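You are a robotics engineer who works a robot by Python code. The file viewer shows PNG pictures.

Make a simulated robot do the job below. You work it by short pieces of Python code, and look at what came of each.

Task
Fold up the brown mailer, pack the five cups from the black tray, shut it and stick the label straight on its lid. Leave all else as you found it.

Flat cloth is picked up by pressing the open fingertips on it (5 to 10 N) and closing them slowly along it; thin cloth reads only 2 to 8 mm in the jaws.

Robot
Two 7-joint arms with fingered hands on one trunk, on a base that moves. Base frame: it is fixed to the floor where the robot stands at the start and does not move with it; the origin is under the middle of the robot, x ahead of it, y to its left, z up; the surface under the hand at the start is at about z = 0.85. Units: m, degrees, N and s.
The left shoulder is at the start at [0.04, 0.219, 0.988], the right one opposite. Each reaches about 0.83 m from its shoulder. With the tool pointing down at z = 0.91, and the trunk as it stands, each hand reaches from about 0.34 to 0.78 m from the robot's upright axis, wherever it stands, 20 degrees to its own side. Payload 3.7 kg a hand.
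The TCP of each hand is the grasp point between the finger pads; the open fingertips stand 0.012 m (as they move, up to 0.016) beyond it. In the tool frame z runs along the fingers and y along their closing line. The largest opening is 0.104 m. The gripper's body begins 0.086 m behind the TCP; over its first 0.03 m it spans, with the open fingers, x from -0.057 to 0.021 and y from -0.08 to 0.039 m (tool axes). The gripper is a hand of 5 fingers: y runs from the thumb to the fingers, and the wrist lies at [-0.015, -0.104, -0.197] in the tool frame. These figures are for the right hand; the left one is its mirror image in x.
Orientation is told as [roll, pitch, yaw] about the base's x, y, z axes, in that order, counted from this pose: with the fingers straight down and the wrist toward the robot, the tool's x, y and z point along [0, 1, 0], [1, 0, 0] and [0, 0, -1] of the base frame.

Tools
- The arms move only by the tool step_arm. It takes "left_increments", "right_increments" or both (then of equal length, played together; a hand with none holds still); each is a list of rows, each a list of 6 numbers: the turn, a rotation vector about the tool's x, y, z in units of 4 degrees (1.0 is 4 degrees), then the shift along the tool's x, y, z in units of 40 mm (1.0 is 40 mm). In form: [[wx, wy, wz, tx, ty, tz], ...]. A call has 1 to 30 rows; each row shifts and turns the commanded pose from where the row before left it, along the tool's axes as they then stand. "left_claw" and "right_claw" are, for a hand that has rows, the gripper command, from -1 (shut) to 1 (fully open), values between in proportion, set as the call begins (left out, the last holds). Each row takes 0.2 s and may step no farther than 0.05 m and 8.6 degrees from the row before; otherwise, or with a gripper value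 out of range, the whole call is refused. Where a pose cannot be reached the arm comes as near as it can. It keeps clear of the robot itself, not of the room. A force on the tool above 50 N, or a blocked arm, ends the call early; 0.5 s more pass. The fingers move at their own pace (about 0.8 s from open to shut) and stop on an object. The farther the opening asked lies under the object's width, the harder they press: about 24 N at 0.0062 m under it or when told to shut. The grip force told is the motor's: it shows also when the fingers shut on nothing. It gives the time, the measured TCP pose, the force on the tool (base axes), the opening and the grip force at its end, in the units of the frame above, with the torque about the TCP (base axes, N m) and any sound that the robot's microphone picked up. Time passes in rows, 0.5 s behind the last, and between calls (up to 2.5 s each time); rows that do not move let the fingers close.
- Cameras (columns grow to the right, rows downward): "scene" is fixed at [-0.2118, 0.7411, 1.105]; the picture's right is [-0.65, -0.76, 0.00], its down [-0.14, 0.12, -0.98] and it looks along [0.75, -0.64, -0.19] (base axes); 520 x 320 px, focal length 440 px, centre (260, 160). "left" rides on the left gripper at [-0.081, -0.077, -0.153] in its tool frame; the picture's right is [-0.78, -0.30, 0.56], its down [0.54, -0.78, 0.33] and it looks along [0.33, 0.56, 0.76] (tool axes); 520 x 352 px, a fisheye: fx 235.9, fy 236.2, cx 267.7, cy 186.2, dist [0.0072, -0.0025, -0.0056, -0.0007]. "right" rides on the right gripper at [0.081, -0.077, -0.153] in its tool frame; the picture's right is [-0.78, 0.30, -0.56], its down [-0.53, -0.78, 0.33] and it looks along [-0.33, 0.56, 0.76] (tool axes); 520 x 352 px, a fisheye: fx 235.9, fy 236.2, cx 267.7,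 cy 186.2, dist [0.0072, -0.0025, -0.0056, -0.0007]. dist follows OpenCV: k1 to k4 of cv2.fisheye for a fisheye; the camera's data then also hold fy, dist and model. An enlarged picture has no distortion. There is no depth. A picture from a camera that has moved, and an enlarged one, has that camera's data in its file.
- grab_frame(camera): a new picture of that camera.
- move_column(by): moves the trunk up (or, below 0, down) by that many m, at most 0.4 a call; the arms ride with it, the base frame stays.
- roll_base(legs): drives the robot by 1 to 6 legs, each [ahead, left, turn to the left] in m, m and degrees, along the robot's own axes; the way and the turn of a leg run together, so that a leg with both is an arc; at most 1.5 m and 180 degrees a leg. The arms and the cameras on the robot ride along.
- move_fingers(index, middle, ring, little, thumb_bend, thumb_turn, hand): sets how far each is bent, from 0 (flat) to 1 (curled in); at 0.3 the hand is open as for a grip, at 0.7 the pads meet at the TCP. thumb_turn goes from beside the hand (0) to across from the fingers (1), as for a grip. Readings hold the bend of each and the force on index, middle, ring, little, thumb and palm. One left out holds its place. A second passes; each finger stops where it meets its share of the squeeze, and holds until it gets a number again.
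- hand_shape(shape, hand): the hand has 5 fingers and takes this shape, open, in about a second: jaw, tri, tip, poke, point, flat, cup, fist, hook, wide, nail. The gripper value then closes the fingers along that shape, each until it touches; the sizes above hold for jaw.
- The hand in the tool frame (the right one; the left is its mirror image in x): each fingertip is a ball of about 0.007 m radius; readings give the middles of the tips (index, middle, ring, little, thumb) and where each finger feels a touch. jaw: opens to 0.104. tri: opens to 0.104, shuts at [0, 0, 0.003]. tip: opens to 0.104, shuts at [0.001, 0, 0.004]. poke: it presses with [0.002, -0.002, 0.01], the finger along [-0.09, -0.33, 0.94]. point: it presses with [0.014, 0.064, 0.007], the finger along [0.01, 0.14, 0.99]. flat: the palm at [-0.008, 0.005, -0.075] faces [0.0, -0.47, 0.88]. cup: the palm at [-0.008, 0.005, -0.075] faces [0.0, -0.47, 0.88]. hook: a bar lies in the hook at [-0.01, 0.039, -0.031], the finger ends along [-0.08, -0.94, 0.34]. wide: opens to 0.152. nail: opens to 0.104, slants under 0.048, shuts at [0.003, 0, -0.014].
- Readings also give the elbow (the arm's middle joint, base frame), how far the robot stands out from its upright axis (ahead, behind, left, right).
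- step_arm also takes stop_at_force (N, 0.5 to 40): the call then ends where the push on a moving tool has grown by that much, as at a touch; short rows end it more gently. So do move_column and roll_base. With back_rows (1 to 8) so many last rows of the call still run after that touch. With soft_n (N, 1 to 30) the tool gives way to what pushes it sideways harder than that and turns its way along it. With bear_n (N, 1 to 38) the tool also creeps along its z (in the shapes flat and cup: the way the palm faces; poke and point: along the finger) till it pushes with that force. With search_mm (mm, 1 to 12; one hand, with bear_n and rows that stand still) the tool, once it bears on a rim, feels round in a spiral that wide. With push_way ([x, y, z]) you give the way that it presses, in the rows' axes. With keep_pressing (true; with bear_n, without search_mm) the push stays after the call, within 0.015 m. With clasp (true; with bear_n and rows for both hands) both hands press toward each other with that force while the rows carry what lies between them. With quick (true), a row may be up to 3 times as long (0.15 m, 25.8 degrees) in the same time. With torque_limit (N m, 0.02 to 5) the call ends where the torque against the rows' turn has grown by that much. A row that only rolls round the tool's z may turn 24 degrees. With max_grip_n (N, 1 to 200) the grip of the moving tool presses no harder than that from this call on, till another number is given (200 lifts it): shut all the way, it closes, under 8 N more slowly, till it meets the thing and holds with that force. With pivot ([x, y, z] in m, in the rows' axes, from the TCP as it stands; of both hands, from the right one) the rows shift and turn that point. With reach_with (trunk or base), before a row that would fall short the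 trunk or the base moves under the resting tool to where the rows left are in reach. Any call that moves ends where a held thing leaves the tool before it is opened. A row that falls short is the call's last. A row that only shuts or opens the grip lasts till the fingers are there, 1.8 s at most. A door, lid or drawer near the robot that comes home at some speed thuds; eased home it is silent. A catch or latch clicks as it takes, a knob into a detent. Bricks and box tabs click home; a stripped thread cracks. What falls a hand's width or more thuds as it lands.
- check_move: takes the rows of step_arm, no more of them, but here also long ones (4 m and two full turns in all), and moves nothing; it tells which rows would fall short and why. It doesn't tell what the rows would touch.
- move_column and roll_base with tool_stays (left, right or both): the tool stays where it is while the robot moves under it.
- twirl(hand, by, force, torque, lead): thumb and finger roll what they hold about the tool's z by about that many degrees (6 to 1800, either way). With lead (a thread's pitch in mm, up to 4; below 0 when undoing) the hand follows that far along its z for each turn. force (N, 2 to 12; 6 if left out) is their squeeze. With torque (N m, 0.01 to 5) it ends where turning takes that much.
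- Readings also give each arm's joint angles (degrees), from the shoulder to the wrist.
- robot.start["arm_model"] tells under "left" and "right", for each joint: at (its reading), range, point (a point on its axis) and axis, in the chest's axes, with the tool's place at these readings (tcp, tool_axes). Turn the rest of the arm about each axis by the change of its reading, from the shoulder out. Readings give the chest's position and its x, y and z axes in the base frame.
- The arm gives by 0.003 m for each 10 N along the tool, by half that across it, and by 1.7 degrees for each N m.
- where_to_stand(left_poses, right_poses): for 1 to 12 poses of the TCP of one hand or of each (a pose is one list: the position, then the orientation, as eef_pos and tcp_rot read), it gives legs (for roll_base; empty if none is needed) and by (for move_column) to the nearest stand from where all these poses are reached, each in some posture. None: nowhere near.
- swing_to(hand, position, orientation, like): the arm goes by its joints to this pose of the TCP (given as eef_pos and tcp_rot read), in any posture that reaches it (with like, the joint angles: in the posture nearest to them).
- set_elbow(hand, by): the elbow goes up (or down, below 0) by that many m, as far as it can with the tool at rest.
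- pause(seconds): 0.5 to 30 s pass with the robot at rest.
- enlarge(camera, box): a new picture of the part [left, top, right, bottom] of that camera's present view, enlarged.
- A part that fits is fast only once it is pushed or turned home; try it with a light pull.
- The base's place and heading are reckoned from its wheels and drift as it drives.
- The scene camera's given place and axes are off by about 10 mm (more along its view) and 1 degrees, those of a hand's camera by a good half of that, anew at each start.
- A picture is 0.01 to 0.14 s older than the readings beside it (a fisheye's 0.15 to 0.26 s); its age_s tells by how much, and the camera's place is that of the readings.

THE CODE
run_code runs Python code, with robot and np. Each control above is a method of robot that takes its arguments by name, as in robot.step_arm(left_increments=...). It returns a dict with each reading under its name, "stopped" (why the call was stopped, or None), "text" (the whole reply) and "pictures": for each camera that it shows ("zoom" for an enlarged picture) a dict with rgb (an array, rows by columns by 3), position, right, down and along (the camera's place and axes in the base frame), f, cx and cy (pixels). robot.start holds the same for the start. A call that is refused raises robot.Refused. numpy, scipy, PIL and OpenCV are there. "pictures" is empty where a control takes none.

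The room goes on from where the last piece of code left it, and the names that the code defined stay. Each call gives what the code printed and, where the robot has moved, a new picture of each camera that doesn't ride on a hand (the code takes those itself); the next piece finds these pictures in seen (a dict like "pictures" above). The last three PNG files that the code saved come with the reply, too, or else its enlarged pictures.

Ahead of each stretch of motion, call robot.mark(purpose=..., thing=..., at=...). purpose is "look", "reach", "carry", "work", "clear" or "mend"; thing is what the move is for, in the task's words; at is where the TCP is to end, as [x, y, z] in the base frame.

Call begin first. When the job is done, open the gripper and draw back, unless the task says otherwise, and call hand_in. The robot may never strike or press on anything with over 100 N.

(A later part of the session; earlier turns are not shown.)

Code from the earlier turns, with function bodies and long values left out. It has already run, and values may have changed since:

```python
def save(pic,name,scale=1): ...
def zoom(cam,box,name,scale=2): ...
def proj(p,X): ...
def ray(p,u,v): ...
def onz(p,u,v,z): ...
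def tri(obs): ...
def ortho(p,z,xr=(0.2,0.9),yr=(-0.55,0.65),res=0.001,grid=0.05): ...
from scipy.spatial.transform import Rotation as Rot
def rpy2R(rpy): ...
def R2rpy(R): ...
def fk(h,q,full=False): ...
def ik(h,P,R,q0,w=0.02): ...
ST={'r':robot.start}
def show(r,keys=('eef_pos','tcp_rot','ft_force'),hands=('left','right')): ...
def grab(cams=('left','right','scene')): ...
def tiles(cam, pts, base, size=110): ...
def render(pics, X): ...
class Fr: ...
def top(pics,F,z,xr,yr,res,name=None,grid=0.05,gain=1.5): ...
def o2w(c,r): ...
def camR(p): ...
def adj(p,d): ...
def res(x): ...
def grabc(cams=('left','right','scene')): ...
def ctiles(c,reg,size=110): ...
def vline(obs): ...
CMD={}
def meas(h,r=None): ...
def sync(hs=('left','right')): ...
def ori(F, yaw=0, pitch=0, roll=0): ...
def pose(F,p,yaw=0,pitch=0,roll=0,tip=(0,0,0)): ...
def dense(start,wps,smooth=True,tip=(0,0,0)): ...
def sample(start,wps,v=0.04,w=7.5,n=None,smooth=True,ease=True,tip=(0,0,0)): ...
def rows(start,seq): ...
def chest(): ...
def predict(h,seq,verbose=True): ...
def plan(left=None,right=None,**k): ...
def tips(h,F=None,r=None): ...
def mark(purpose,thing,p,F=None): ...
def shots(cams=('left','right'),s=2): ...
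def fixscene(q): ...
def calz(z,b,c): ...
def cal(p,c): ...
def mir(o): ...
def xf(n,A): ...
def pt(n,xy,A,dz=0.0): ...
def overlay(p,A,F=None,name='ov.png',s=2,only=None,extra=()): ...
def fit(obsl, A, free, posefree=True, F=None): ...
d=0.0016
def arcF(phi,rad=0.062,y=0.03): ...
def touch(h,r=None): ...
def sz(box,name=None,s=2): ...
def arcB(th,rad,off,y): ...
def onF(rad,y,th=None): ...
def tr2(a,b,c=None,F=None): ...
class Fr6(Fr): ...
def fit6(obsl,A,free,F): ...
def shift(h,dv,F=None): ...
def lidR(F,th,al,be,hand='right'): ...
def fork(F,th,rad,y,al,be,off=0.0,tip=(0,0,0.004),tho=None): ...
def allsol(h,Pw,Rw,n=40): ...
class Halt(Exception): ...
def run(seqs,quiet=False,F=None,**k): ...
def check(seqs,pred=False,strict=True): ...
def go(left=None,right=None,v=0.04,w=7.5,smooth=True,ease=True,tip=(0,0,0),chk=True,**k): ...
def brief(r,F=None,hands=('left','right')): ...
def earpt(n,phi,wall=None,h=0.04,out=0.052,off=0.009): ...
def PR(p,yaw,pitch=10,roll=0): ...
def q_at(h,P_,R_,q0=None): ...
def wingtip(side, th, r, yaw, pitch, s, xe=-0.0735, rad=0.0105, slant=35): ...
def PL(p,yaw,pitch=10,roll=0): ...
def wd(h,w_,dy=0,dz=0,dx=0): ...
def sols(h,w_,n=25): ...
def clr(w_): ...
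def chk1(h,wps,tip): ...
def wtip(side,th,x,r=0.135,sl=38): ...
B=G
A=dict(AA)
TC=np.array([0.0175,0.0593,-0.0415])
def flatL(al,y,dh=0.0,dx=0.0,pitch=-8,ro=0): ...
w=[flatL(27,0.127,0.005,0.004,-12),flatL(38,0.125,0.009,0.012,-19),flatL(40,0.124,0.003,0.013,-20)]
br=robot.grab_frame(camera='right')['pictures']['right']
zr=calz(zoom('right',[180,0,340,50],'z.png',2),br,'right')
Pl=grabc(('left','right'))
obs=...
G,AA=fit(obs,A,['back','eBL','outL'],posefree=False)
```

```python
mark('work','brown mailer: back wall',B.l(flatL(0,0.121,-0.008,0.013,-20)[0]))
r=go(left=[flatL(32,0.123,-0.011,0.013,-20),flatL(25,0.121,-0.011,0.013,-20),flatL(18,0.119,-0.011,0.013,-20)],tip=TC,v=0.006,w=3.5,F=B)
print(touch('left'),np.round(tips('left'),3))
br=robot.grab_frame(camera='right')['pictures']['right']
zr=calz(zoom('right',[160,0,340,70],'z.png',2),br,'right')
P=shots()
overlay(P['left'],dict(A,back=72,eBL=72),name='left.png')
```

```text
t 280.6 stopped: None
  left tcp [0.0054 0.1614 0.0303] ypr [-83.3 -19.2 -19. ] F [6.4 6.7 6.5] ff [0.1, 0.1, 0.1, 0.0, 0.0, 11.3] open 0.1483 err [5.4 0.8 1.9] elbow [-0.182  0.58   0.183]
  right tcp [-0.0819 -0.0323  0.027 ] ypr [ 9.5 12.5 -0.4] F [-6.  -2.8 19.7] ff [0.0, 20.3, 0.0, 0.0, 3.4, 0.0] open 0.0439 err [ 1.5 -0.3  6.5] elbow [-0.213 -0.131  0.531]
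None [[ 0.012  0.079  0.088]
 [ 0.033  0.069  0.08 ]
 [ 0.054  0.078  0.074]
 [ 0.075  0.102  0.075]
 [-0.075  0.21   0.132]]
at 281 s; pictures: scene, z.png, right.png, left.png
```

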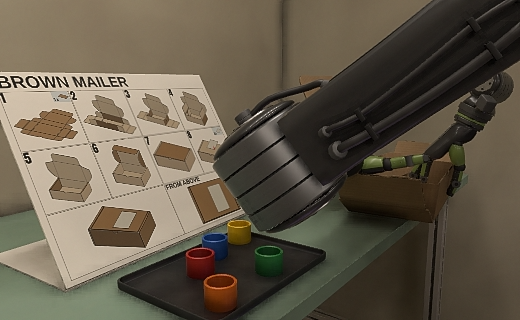

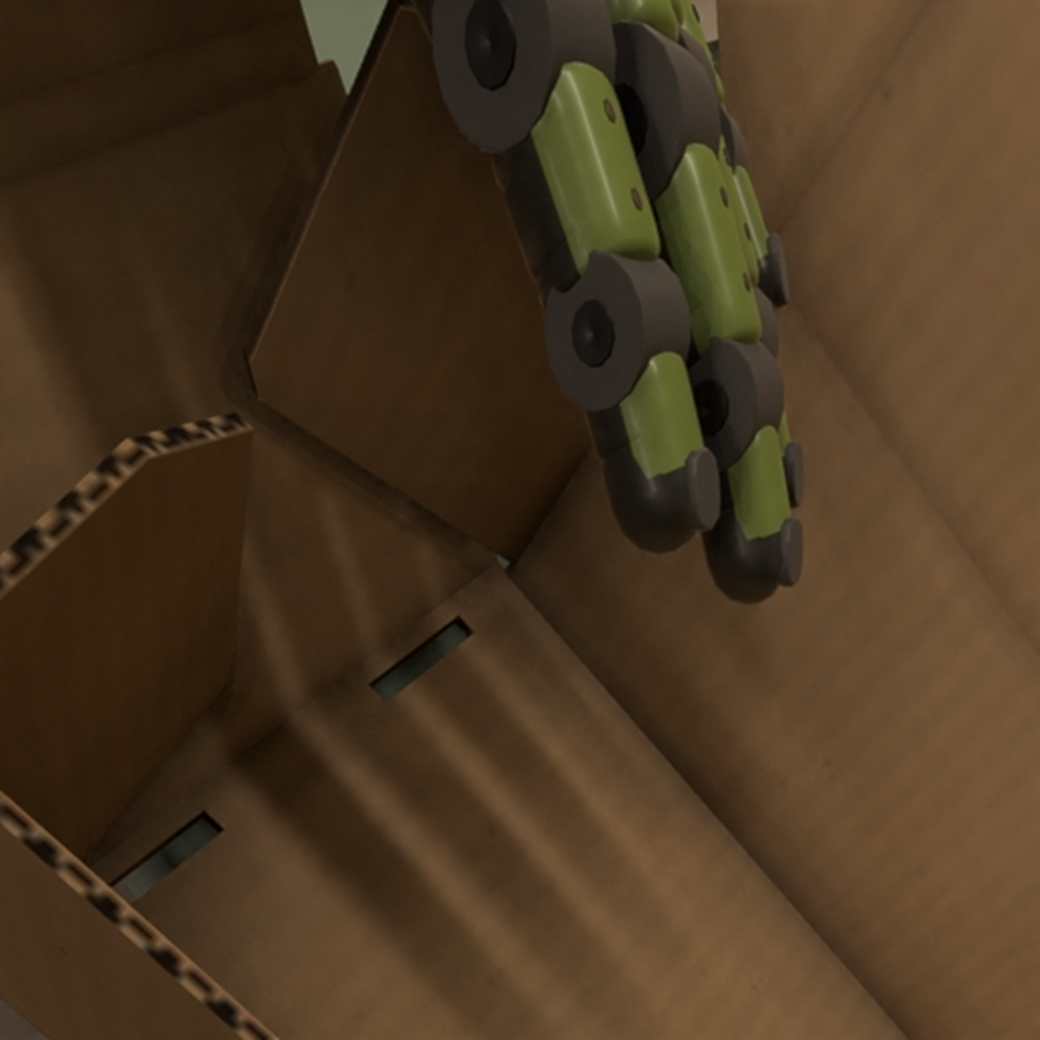

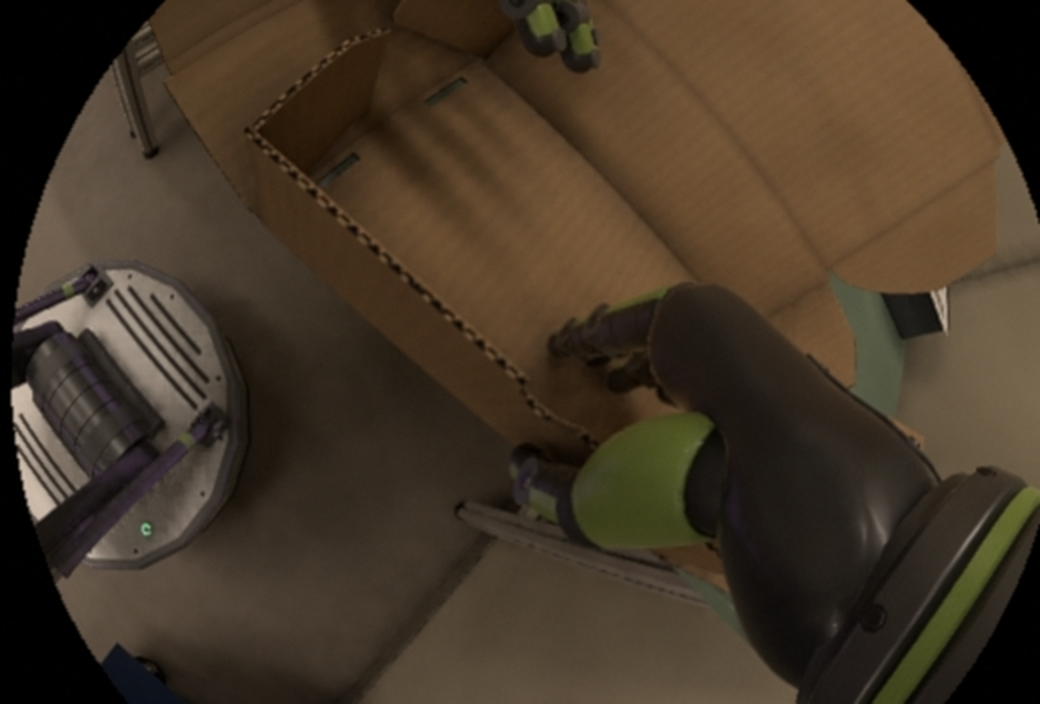

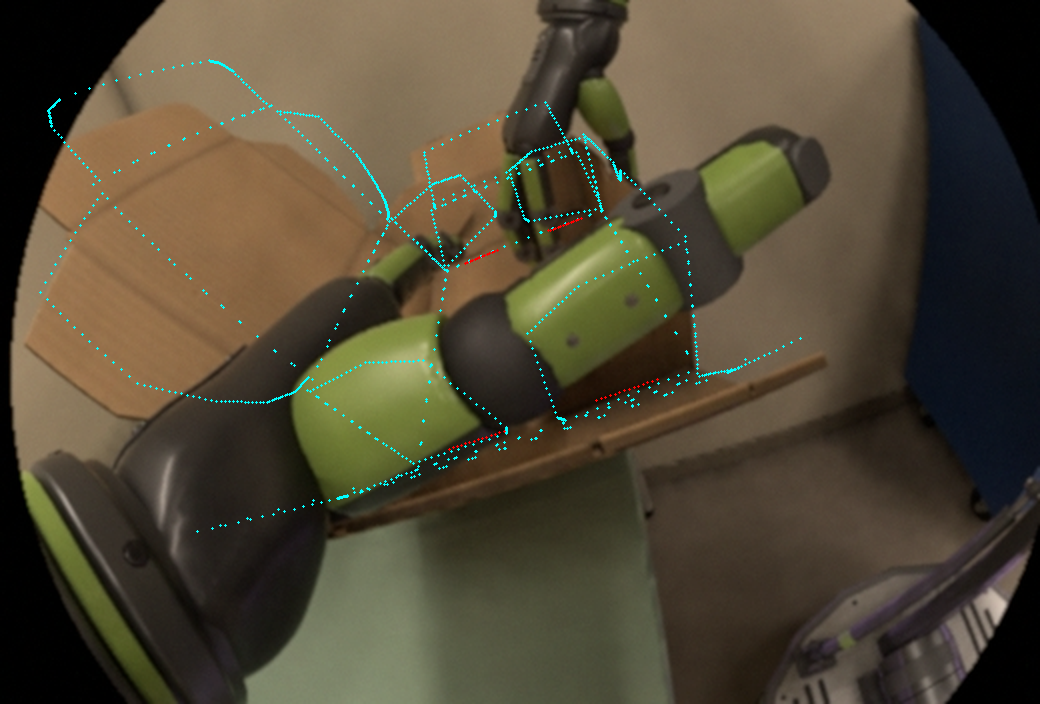

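```python
obs=[(P['left'],(25,345),'dustL',(0.273,0.1755),0),(P['left'],(180,103),'tuck',(0.368,-0.095),0),(P['right'],(829,270),'back',(0.1505,-0.111),d),(zr,(258,397),'eBL',(0.0805,0.188),-d),(zr,(400,8),'eBL',(0.133,0.1915),d),(P['left'],(823,360),'inL',(-0.0712,0.274),0),(zr,(334,62),'outL',(0.0785,0.1955),d),
(zr,(371,685),'base',(0.025,0.1178),d),(zr,(462,617),'base',(0.057,0.1178),d),(zr,(207,812),'base',(-0.025,0.1178),d),(P['right'],(249,131),'front',(-0.151,0.1187),0),(zr,(251,428),'eFL',(-0.133,0.1915),d),(zr,(510,567),'base',(0.0772,0.1187),d)]
G,AA=fit(obs,dict(A,back=64),['back','eBL','outL','brL','front','eFL'])
overlay(zr,AA,F=G,name='z2.png',only=['back','eBL','eFL','outL','lid'],extra=tips('left',G))
overlay(P['left'],AA,F=G,name='left.png',extra=tips('left',G))
print(np.round(tips('left',G),3),ST['r']['left_ft_torque'],ST['r']['left_bend'])
Pm,Rm=meas('left'); print(np.round(Rm.T@(G.w(pt('inL',(0.0712,0.274),AA))-Pm),3),np.round(Rm.T@(G.w(pt('inL',(0.03,0.277),AA))-Pm),3))
for xy in [(0.149,0.1187),(0.1455,0.167),(0.133,0.1915)]: print(np.round(pt('eBL',xy,AA),3),np.round(Rm.T@(G.w(pt('eBL',xy,AA))-Pm),4))
```

```text
origin in T [-0.0775 -0.0134  0.    ] yaw in T 7.50 {'back': 64.6, 'eBL': 59.3, 'outL': 36.0, 'brL': 11.7, 'front': 82.1, 'eFL': 80.6} res [1.2 2.2 6.2 2.1 3.7 2.1 2.8 0.7 0.6 1.9 0.7 1.  1.6]
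[[ 0.008  0.079  0.088]
 [ 0.029  0.068  0.08 ]
 [ 0.051  0.075  0.074]
 [ 0.072  0.099  0.075]
 [-0.074  0.212  0.132]] [-0.09, 0.09, -0.06] [0.0, 0.0, 0.0, 0.0, 0.33, 0.0]
[ 0.039 -0.04  -0.11 ] [-0.001 -0.044 -0.1  ]
[0.108 0.119 0.067] [ 0.0884  0.0596 -0.0492]
[0.069 0.143 0.081] [ 0.0461  0.0382 -0.0589]
[0.045 0.156 0.079] [ 0.0232  0.0238 -0.0538]
at 281 s; pictures: z2.png, left.png
```

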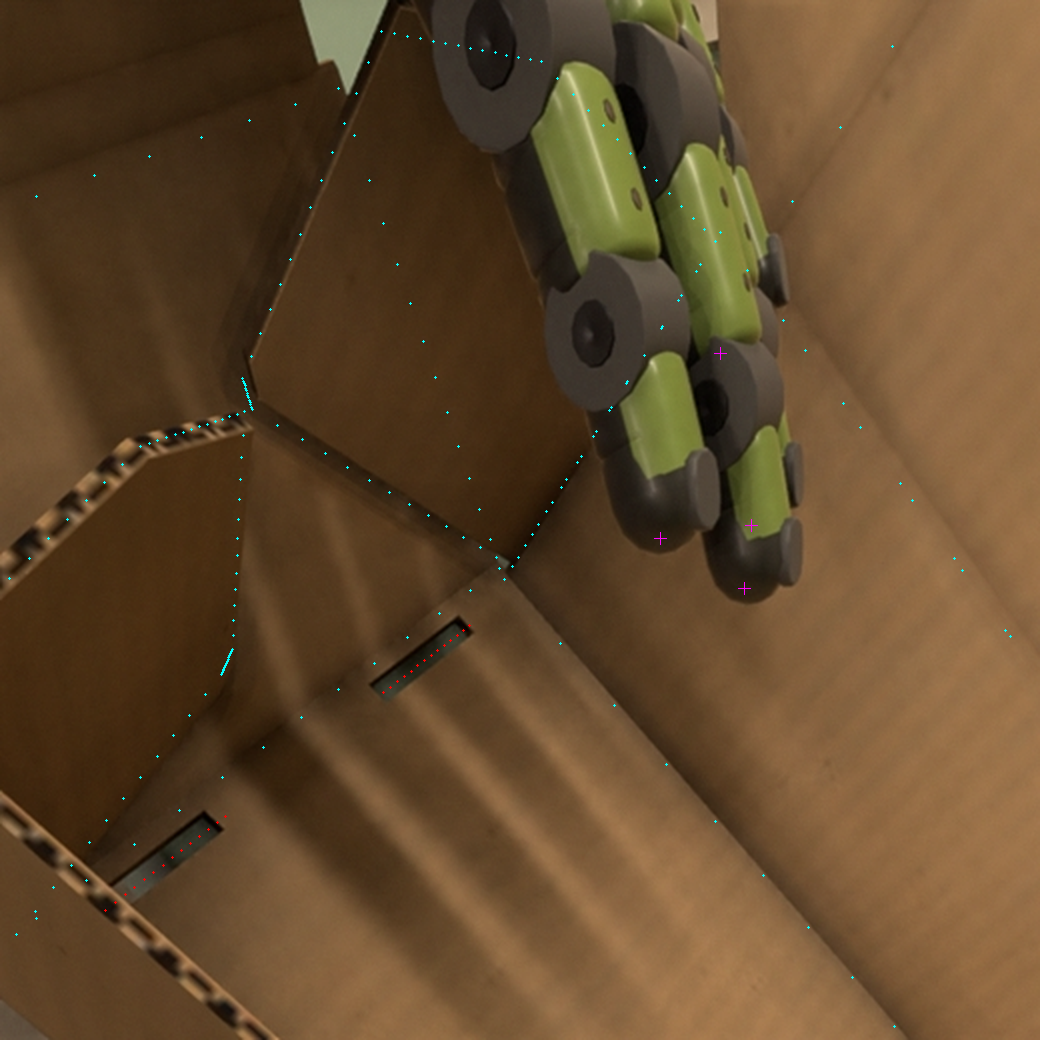

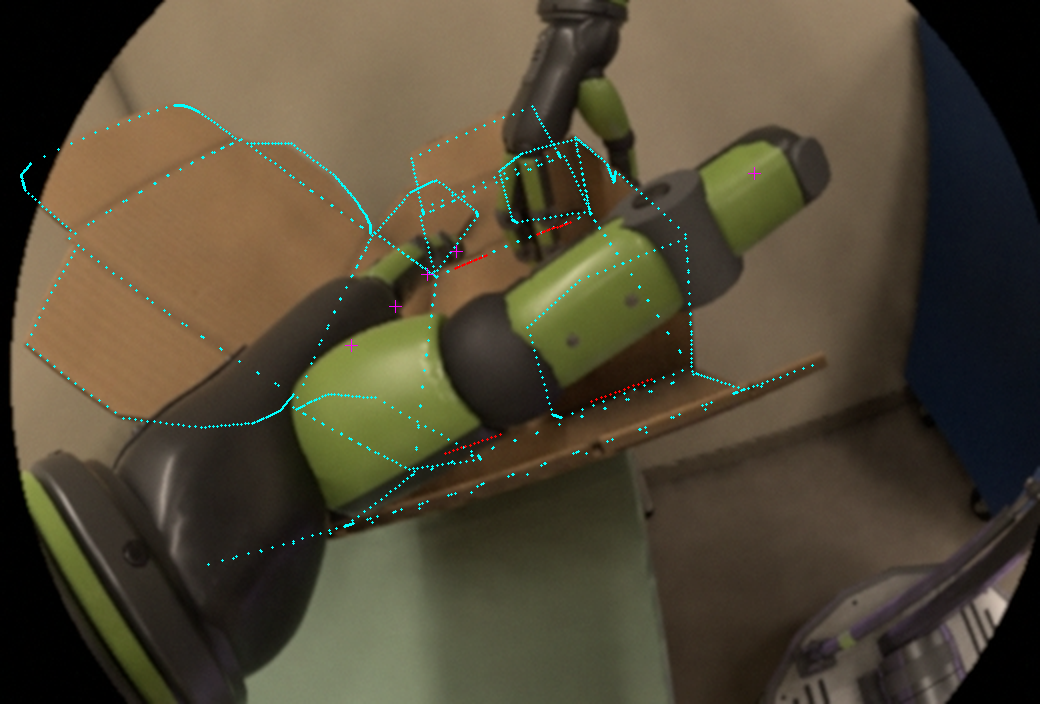

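```python
B=G; A=dict(AA); sync(['left'])
Pm,Rm=meas('left'); K=np.array([0.046,0.038,-0.0585])
K0=B.l(Pm+Rm@K); off=K0-pt('eBL',(0.1455,0.167),A); print(K0,off)
def earK(th,phi,al,pitch,dz=-0.001):
    p=pt('eBL',(0.1455,0.167),dict(A,back=th,eBL=phi))+off+[0,0,dz]
    Ry=Rot.from_rotvec(np.radians(al)*np.array([0,1.,0])).as_matrix()
    R_=B.R@Ry@B.R.T@ori(B,-91,pitch,0)
    return B.w(p)-R_@K,R_
r=go(left=[earK(65,59,18,-13),earK(68,60,15,-10),earK(73,62,10,-10),earK(78,64,5,-10)],tip=K,v=0.005,w=3.5,F=B)
print(touch('left'),np.round(tips('left'),3))
br=robot.grab_frame(camera='right')['pictures']['right']
zr=calz(zoom('right',[150,0,330,80],'z.png',2),br,'right')
P=shots()
overlay(P['left'],dict(A,back=78,eBL=64,brL=3,outL=28),name='left.png')
```

```text
[0.0687 0.1434 0.0809] [-0.0002  0.     -0.0004]
t 281.6 stopped: stopped in row 2 (left hand): the held thing left the tool; the commanded pose is now the measured one
  left tcp [0.0053 0.1597 0.029 ] ypr [-85.5 -18.2 -19. ] F [ 0.8 -0.1  2. ] ff [0.0, 0.0, 0.0, 1.8, 0.1, 0.1] open 0.1487 err [0. 0. 0.] elbow [-0.18   0.583  0.182]
  right tcp [-0.087  -0.0304  0.027 ] ypr [ 7.5 11.8 -0.4] F [-1.5  0.1  3.8] ff [0.1, 4.4, 0.1, 0.0, 1.0, 0.1] open 0.0401 err [ 3.9 -1.1  6.5] elbow [-0.214 -0.136  0.533]
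  !! stopped in row 2 (left hand): the held thing left the tool; the commanded pose is now the measured one
Traceback (most recent call last):
  File "code123", line 9, in <module>
    r=go(left=[earK(65,59,18,-13),earK(68,60,15,-10),earK(73,62,10,-10),earK(78,64,5,-10)],tip=K,v=0.005,w=3.5,F=B)
  File "code59", line 33, in go
    return run(sq,**k)
  File "code59", line 13, in run
    brief(r,F); raise Halt('stopped or short')
                ^^^^^^^^^^^^^^^^^^^^^^^^^^^^^^
Halt: stopped or short
at 282 s; pictures: scene
```

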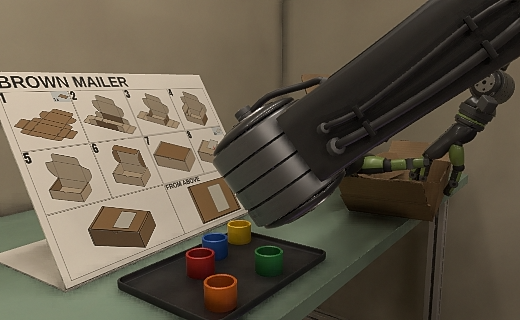

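```python
sync()
r=go(right=[shift('right',(-0.0005,0,-0.0045))],v=0.003,F=B)
print(touch('left'),touch('right'),np.round(tips('left'),3),r['right_bend'])
br=robot.grab_frame(camera='right')['pictures']['right']
zr=calz(zoom('right',[150,0,330,80],'z.png',2),br,'right')
P=shots()
overlay(zr,A,name='z.png',only=['back','eBL','eFL','outL','lid'],extra=tips('left'))
overlay(P['right'],A,name='right.png'); overlay(P['left'],A,name='left.png')
```

```text
t 282.5 stopped: None
  left tcp [0.006  0.1609 0.0298] ypr [-85.7 -18.5 -18.8] F [ 0.3 -0.   0.8] ff [0.0, 0.0, 0.1, 0.9, 0.0, 0.0] open 0.1487 err [0.6 1.3 0.8] elbow [-0.18   0.583  0.182]
  right tcp [-0.0883 -0.0301  0.0259] ypr [ 7.5 11.4 -0.6] F [-2.4 -0.  11.8] ff [0.0, 11.6, 0.1, 0.0, 0.9, 0.0] open 0.0393 err [-0.8  0.2  3.4] elbow [-0.211 -0.137  0.528]
[None, None, None, [0.0724, 0.1326, 0.0788], None] [None, [-0.0158, -0.0292, 0.0028], None, None, [-0.0782, -0.0248, 0.0271]] [[ 0.009  0.078  0.087]
 [ 0.03   0.067  0.078]
 [ 0.051  0.075  0.072]
 [ 0.07   0.1    0.07 ]
 [-0.075  0.214  0.125]] [0.3, 0.24, 0.3, 0.31, 0.79, 1.0]
at 283 s; pictures: scene, z.png, right.png, left.png
```

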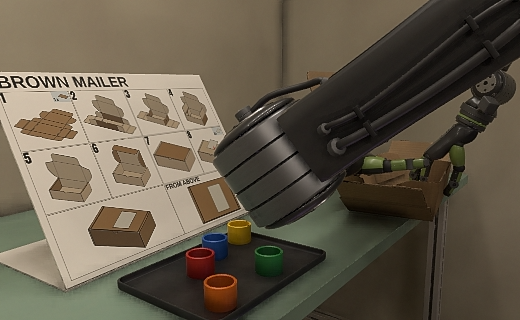

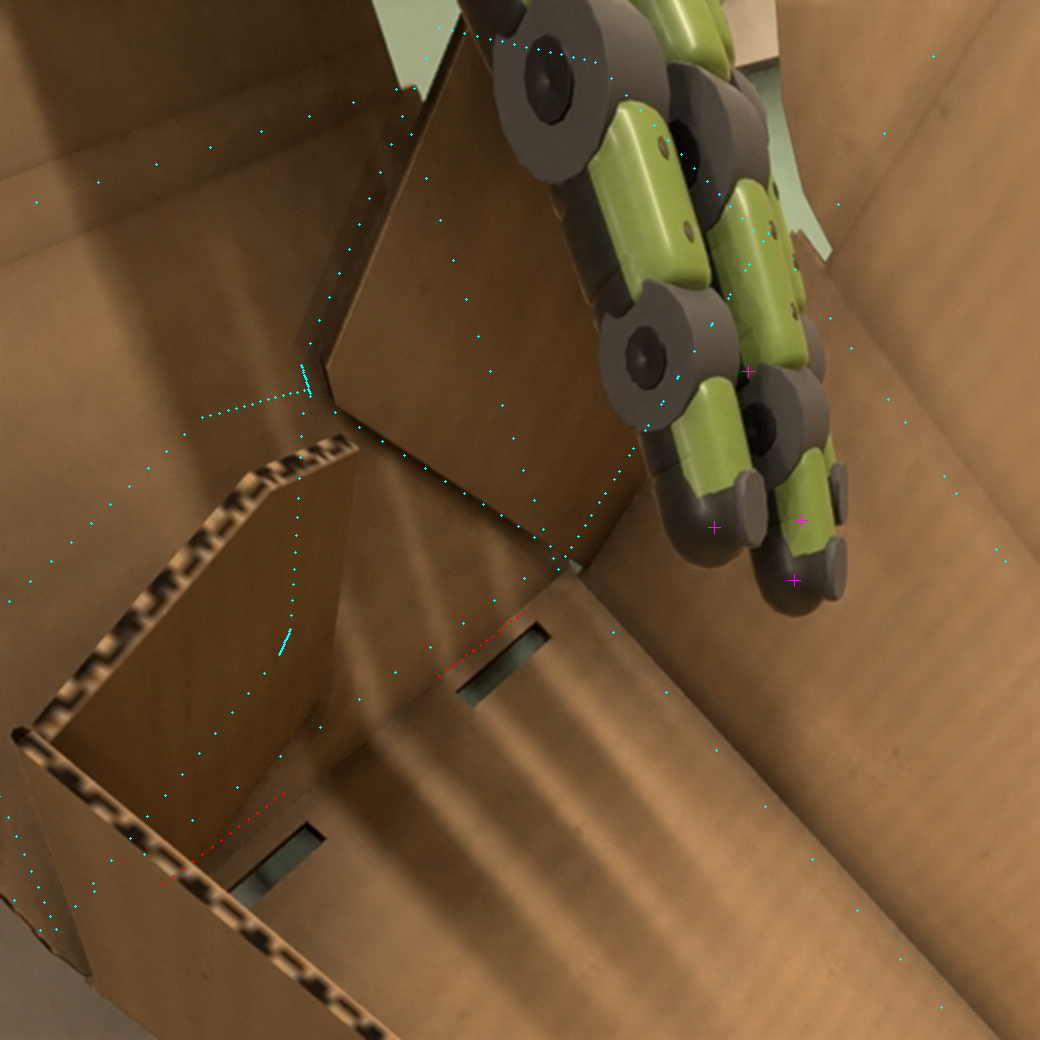

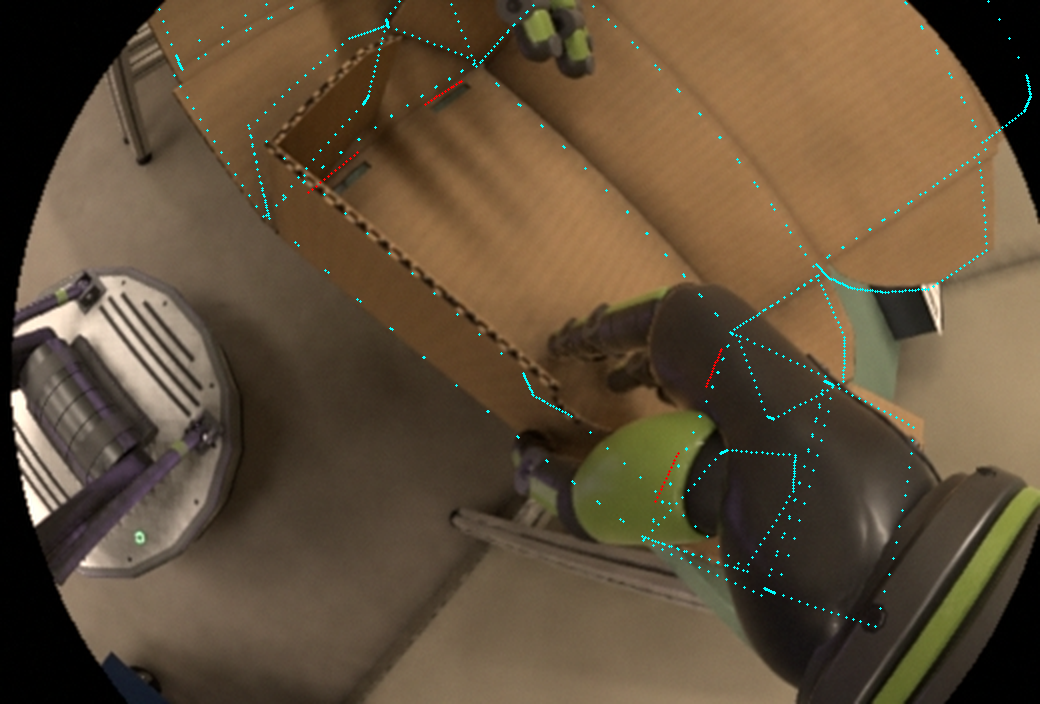

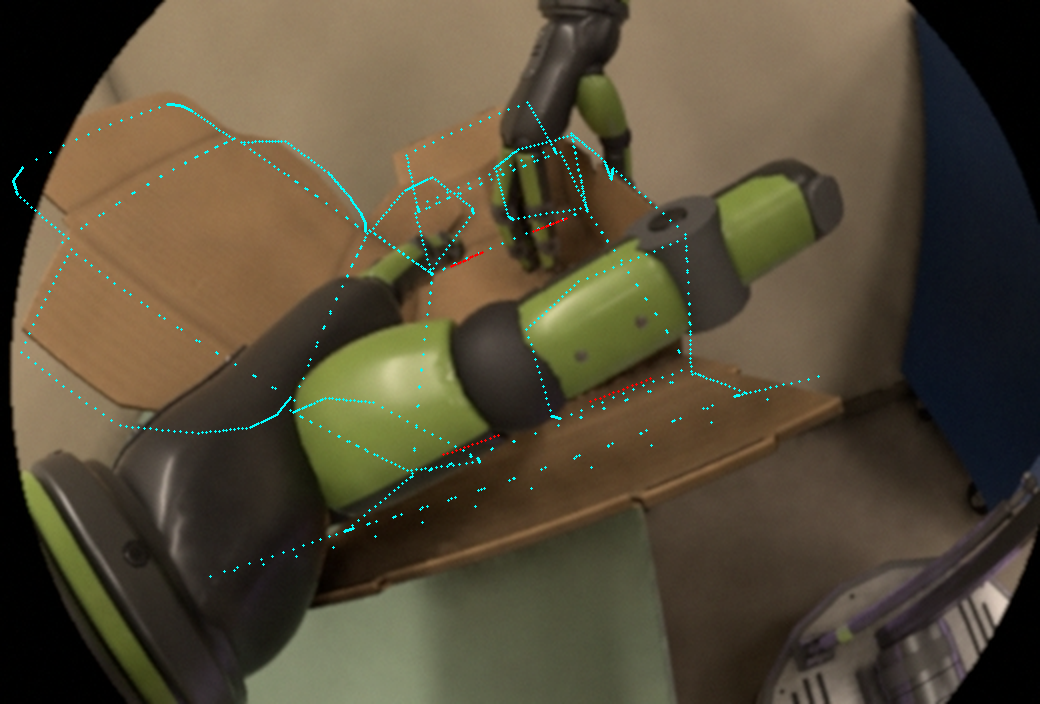

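```python
obs=[(P['left'],(24,331),'dustL',(0.273,0.1755),0),(P['left'],(172,92),'tuck',(0.368,-0.095),0),(zr,(335,403),'eBL',(0.0805,0.188),d),(zr,(465,22),'eBL',(0.133,0.1915),d),(P['left'],(841,402),'inL',(-0.0712,0.274),0),(zr,(414,87),'outL',(0.0785,0.1955),d),
(zr,(457,691),'base',(0.025,0.1178),d),(zr,(540,622),'base',(0.057,0.1178),d),(zr,(309,823),'base',(-0.025,0.1178),d),(zr,(20,735),'front',(-0.151,0.1187),0),(zr,(357,447),'eFL',(-0.133,0.1915),d),(zr,(582,571),'base',(0.0772,0.1187),d),(zr,(830,258),'back',(0.1505,0.111),d),(P['left'],(395,152),'inR',(0.0712,-0.274),0),(P['right'],(176,94),'outL',(-0.0785,0.1955),0)]
G,AA=fit(obs,dict(A,back=66),['back','eBL','outL','brL','front','eFL','outR'])
overlay(zr,AA,F=G,name='z.png',only=['back','eBL','eFL','outL','lid'],extra=tips('left',G))
overlay(P['left'],AA,F=G,name='left.png',extra=tips('left',G))
Pm,Rm=meas('left')
for xy in [(0.149,0.1187),(0.1455,0.167),(0.133,0.1915)]: print(np.round(pt('eBL',xy,AA),3),np.round(Rm.T@(G.w(pt('eBL',xy,AA))-Pm),4))
print(G.l(B.w(touch('left')[3])),Rm.T@(B.w(touch('left')[3])-Pm))
```

```text
origin in T [-0.072  -0.0199  0.    ] yaw in T 9.09 {'back': 67.0, 'eBL': 53.1, 'outL': 34.9, 'brL': 3.8, 'front': 80.6, 'eFL': 81.0, 'outR': 41.7} res [1.4 5.9 3.7 5.7 3.7 3.4 0.7 1.  2.3 0.4 0.8 1.9 5.3 2.  3.8]
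[0.105 0.119 0.068] [ 0.0855  0.0632 -0.0492]
[0.068 0.148 0.08 ] [ 0.0451  0.0378 -0.0576]
[0.045 0.162 0.076] [ 0.0236  0.0217 -0.0517]
[0.0717 0.1378 0.0788] [ 0.0491  0.047  -0.0547]
at 283 s; pictures: z.png, left.png
```

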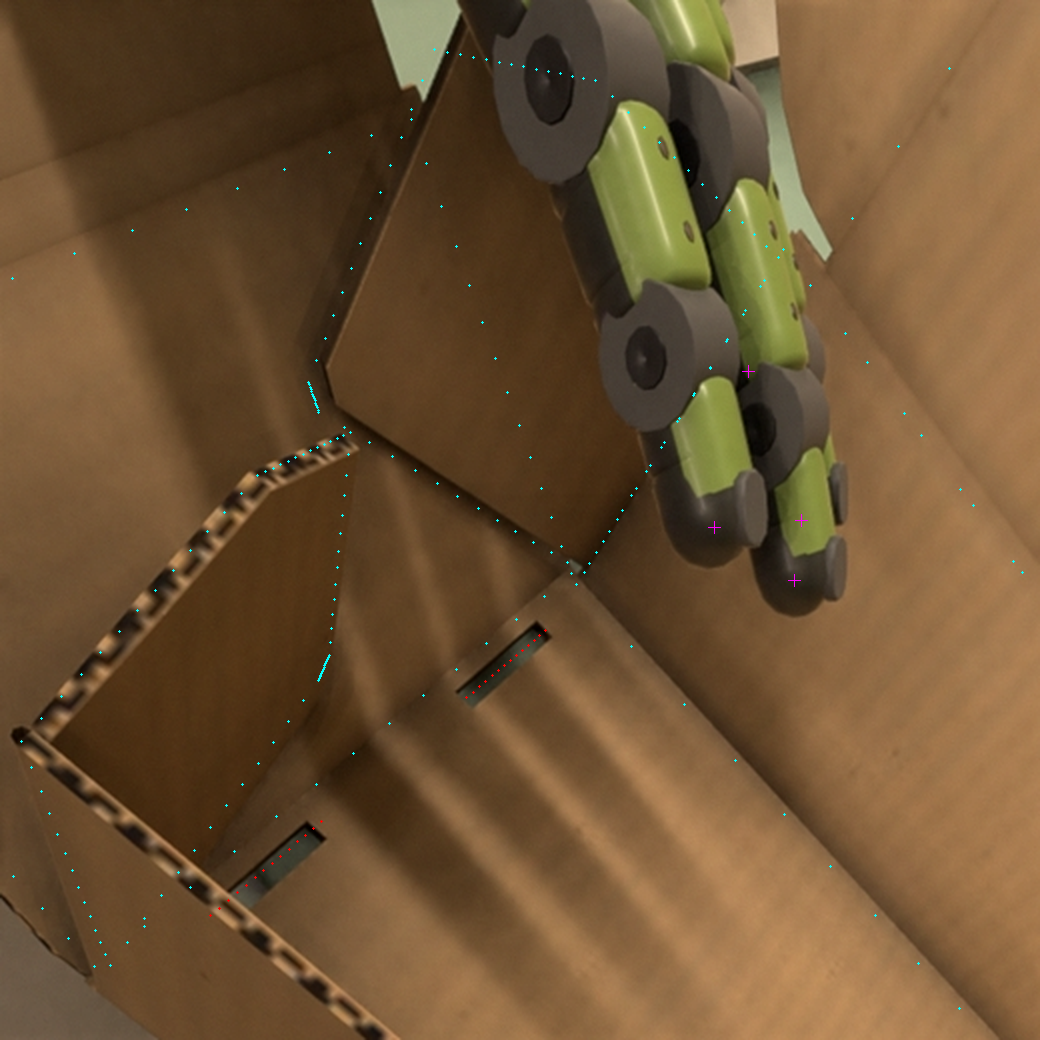

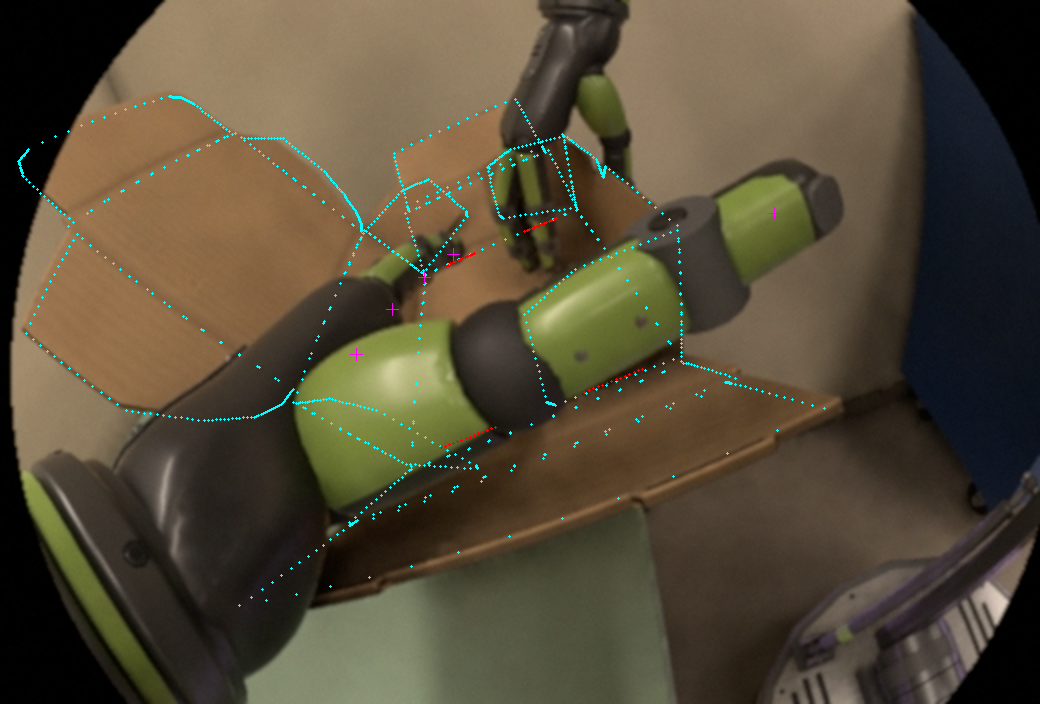

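```python
B=G; A=dict(AA); A['eBL']=62
K=np.array([0.049,0.047,-0.0547])
Kc=B.l(CMD['left'][0]+CMD['left'][1]@K); print(Kc)
def earK(dth,y,al,pitch,dz=0.0,dx=0.0):
    Ry=Rot.from_rotvec(np.radians(-dth)*np.array([0,1.,0])).as_matrix(); h0=np.array([0.0772,0,d])
    p=h0+Ry@(Kc-h0)+[dx,0,dz]; p[1]=y
    Ra=Rot.from_rotvec(np.radians(al)*np.array([0,1.,0])).as_matrix()
    R_=B.R@Ra@B.R.T@ori(B,-92,pitch,0)
    return B.w(p)-R_@K,R_
print(np.round(B.l(earK(20,0.132,6,-14)[0]+earK(20,0.132,6,-14)[1]@K),4))
go(right=[shift('right',(0,0,-0.003))],v=0.003,F=B,quiet=True)
r=go(left=[earK(5,0.1355,15,-17,-0.001),earK(10,0.134,12,-16,-0.0015),earK(15,0.1325,9,-15,-0.002),earK(20,0.131,6,-14,-0.002)],tip=K,v=0.005,w=3.5,F=B)
print(touch('left'),np.round(tips('left'),3))
br=robot.grab_frame(camera='right')['pictures']['right']
zr=calz(zoom('right',[130,0,330,100],'z.png',2),br,'right')
P=shots()
overlay(P['left'],dict(A,back=87,eBL=70,outL=22),name='left.png')
```

```text
[0.0711 0.1365 0.0777]
[0.0455 0.132  0.071 ]
t 285.2 stopped: None
  left tcp [-0.0107  0.1664  0.0107] ypr [-90.4 -14.8  -5.7] F [0.  0.6 2.8] ff [0.0, 0.1, 0.0, 1.7, 0.0, 0.0] open 0.1488 err [-1.8  1.3  0.8] elbow [-0.176  0.579  0.191]
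  right tcp [-0.093  -0.0205  0.0258] ypr [ 5.8 10.6 -0.7] F [-2.9 -1.  15.4] ff [0.0, 15.3, 0.0, 0.0, 1.4, 0.0] open 0.0393 err [-0.3  0.   6.3] elbow [-0.215 -0.139  0.53 ]
[None, None, None, [0.0468, 0.1347, 0.0736], None] [[-0.021  0.08   0.061]
 [ 0.002  0.069  0.056]
 [ 0.024  0.076  0.056]
 [ 0.046  0.101  0.061]
 [-0.11   0.214  0.09 ]]
at 286 s; pictures: scene, z.png, right.png, left.png
```

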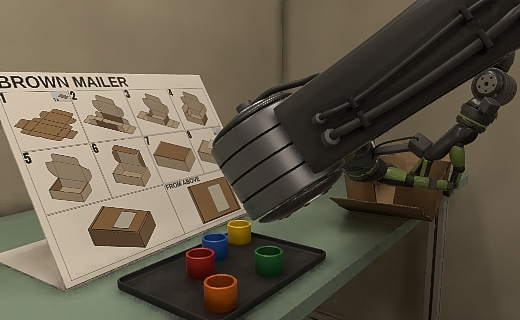

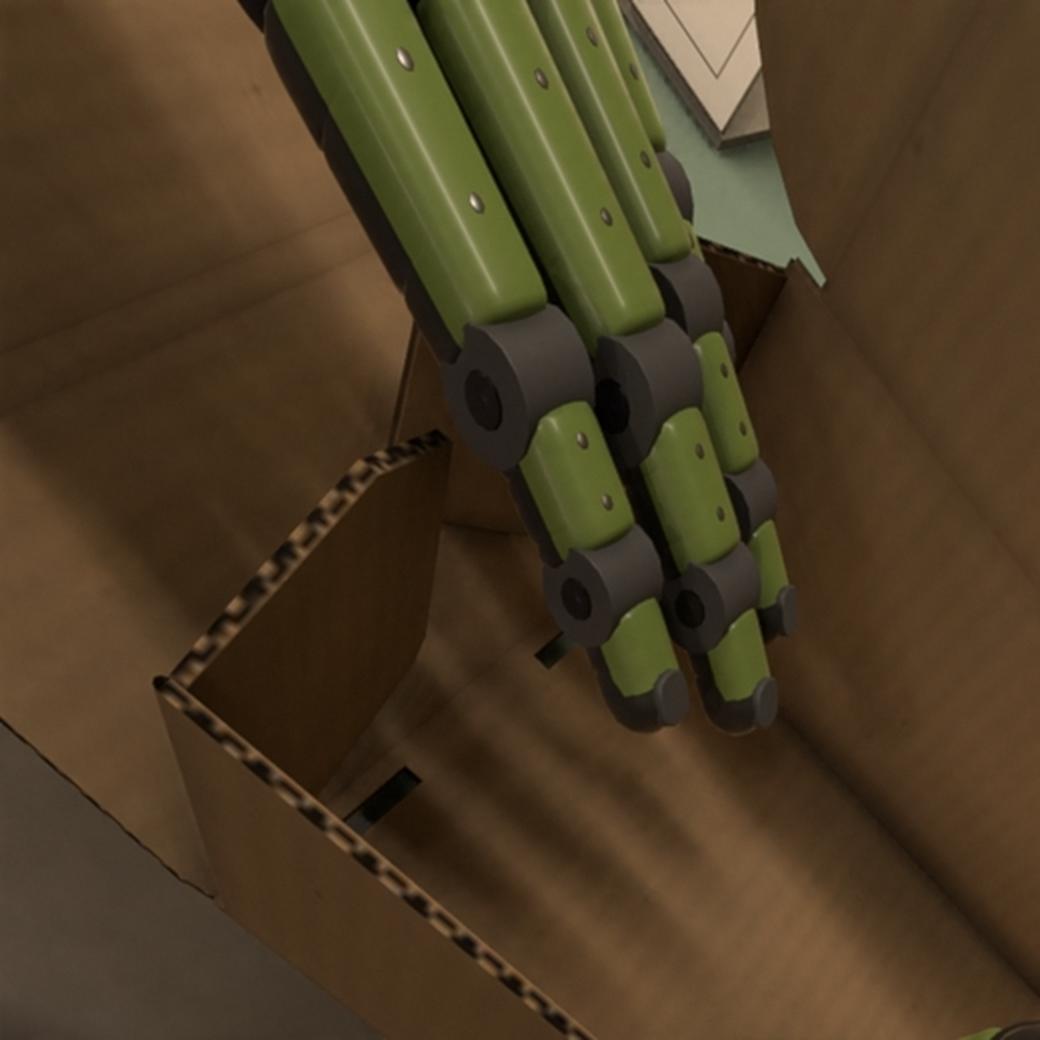

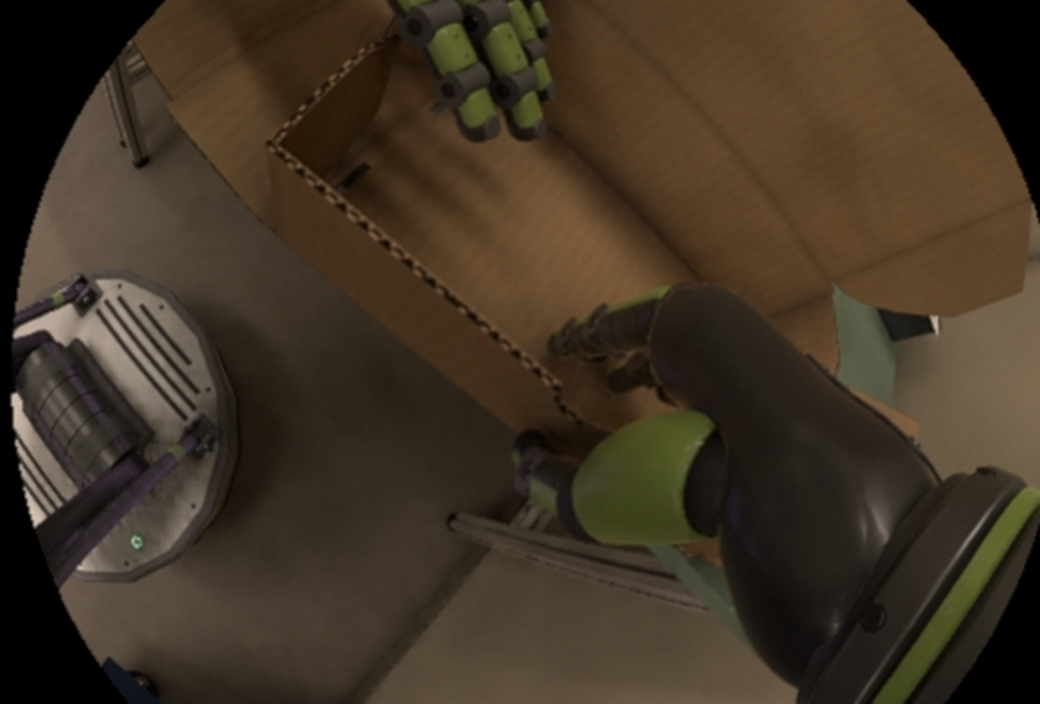

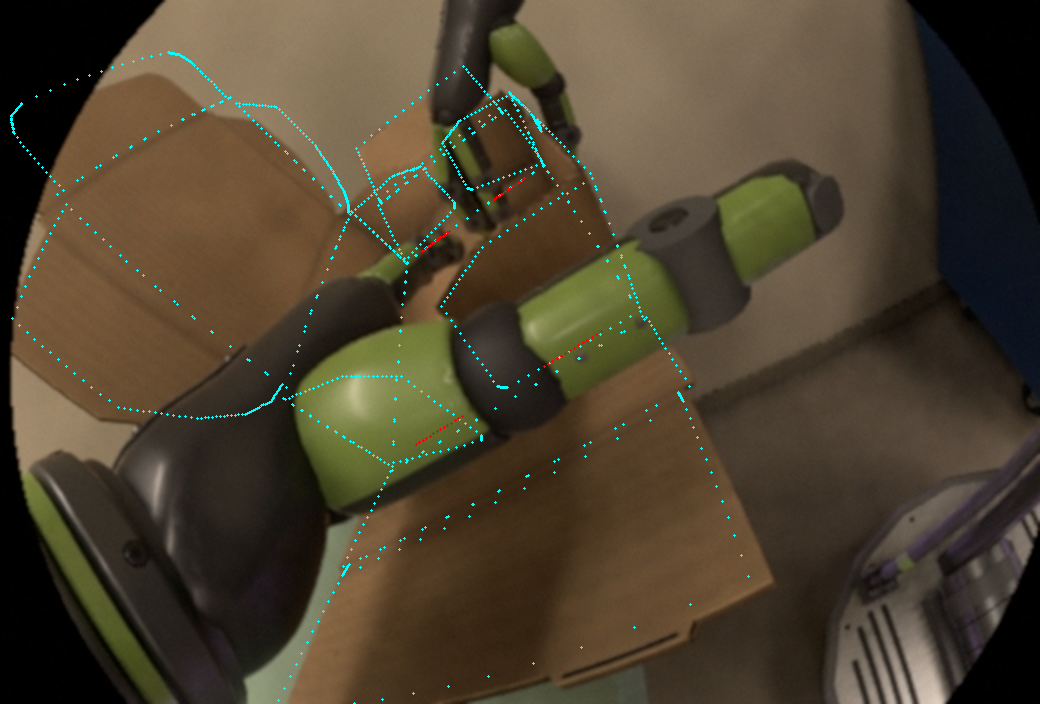

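```python
obs=[(P['left'],(150,73),'tuck',(0.368,-0.095),0),(P['left'],(103,420),'dustL',(0.217,0.1755),0),(zr,(441,520),'eBL',(0.0805,0.188),d),(P['left'],(773,582),'inL',(-0.0712,0.274),0),
(zr,(535,657),'base',(0.025,0.1178),d),(zr,(405,766),'base',(-0.025,0.1178),d),(zr,(161,683),'front',(-0.151,0.1187),0),(zr,(447,440),'eFL',(-0.133,0.1915),d),(zr,(371,466),'eFL',(-0.1455,0.167),0),(zr,(824,283),'back',(0.1505,0.111),d),(P['left'],(440,307),'eFL',(-0.133,0.1915),0),(P['left'],(580,182),'front',(-0.151,0.1187),0),(P['right'],(168,103),'outL',(-0.0785,0.1955),0),(P['right'],(836,287),'back',(0.1505,-0.111),d),(P['left'],(343,215),'back',(0.1505,-0.111),d)]
G,AA=fit(obs,dict(A,back=82,outL=22),['back','eBL','outL','front','eFL'])
overlay(zr,AA,F=G,name='z.png',only=['back','eBL','eFL','outL','lid'],extra=tips('left',G))
overlay(P['left'],AA,F=G,name='left.png',extra=tips('left',G))
Pm,Rm=meas('left')
for n,xy in [('eBL',(0.1455,0.167)),('eBL',(0.133,0.1915)),('eFL',(-0.1455,0.167)),('eFL',(-0.133,0.1915))]:
    t=Rm.T@(G.w(pt(n,xy,AA))-Pm); print(n,np.round(pt(n,xy,AA),3),'x %.4f along %.4f normal %.4f'%(t[0],t@[0,.82,.57],t@[0,-.57,.82]))
```

```text
origin in T [-0.072  -0.0207  0.    ] yaw in T 9.29 {'back': 82.0, 'eBL': 63.9, 'outL': 19.6, 'front': 82.1, 'eFL': 80.3} res [9.2 4.  5.9 2.4 1.2 2.1 1.8 1.4 0.6 4.  1.4 3.8 3.3 9.1 3.8]
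eBL [0.044 0.14  0.075] x 0.0483 along 0.0000 normal -0.0741
eBL [0.02  0.151 0.066] x 0.0254 along -0.0053 normal -0.0599
eFL [-0.039  0.127  0.076] x -0.0340 along 0.0177 normal -0.0726
eFL [-0.014  0.131  0.067] x -0.0078 along 0.0152 normal -0.0647
at 286 s; pictures: z.png, left.png
```

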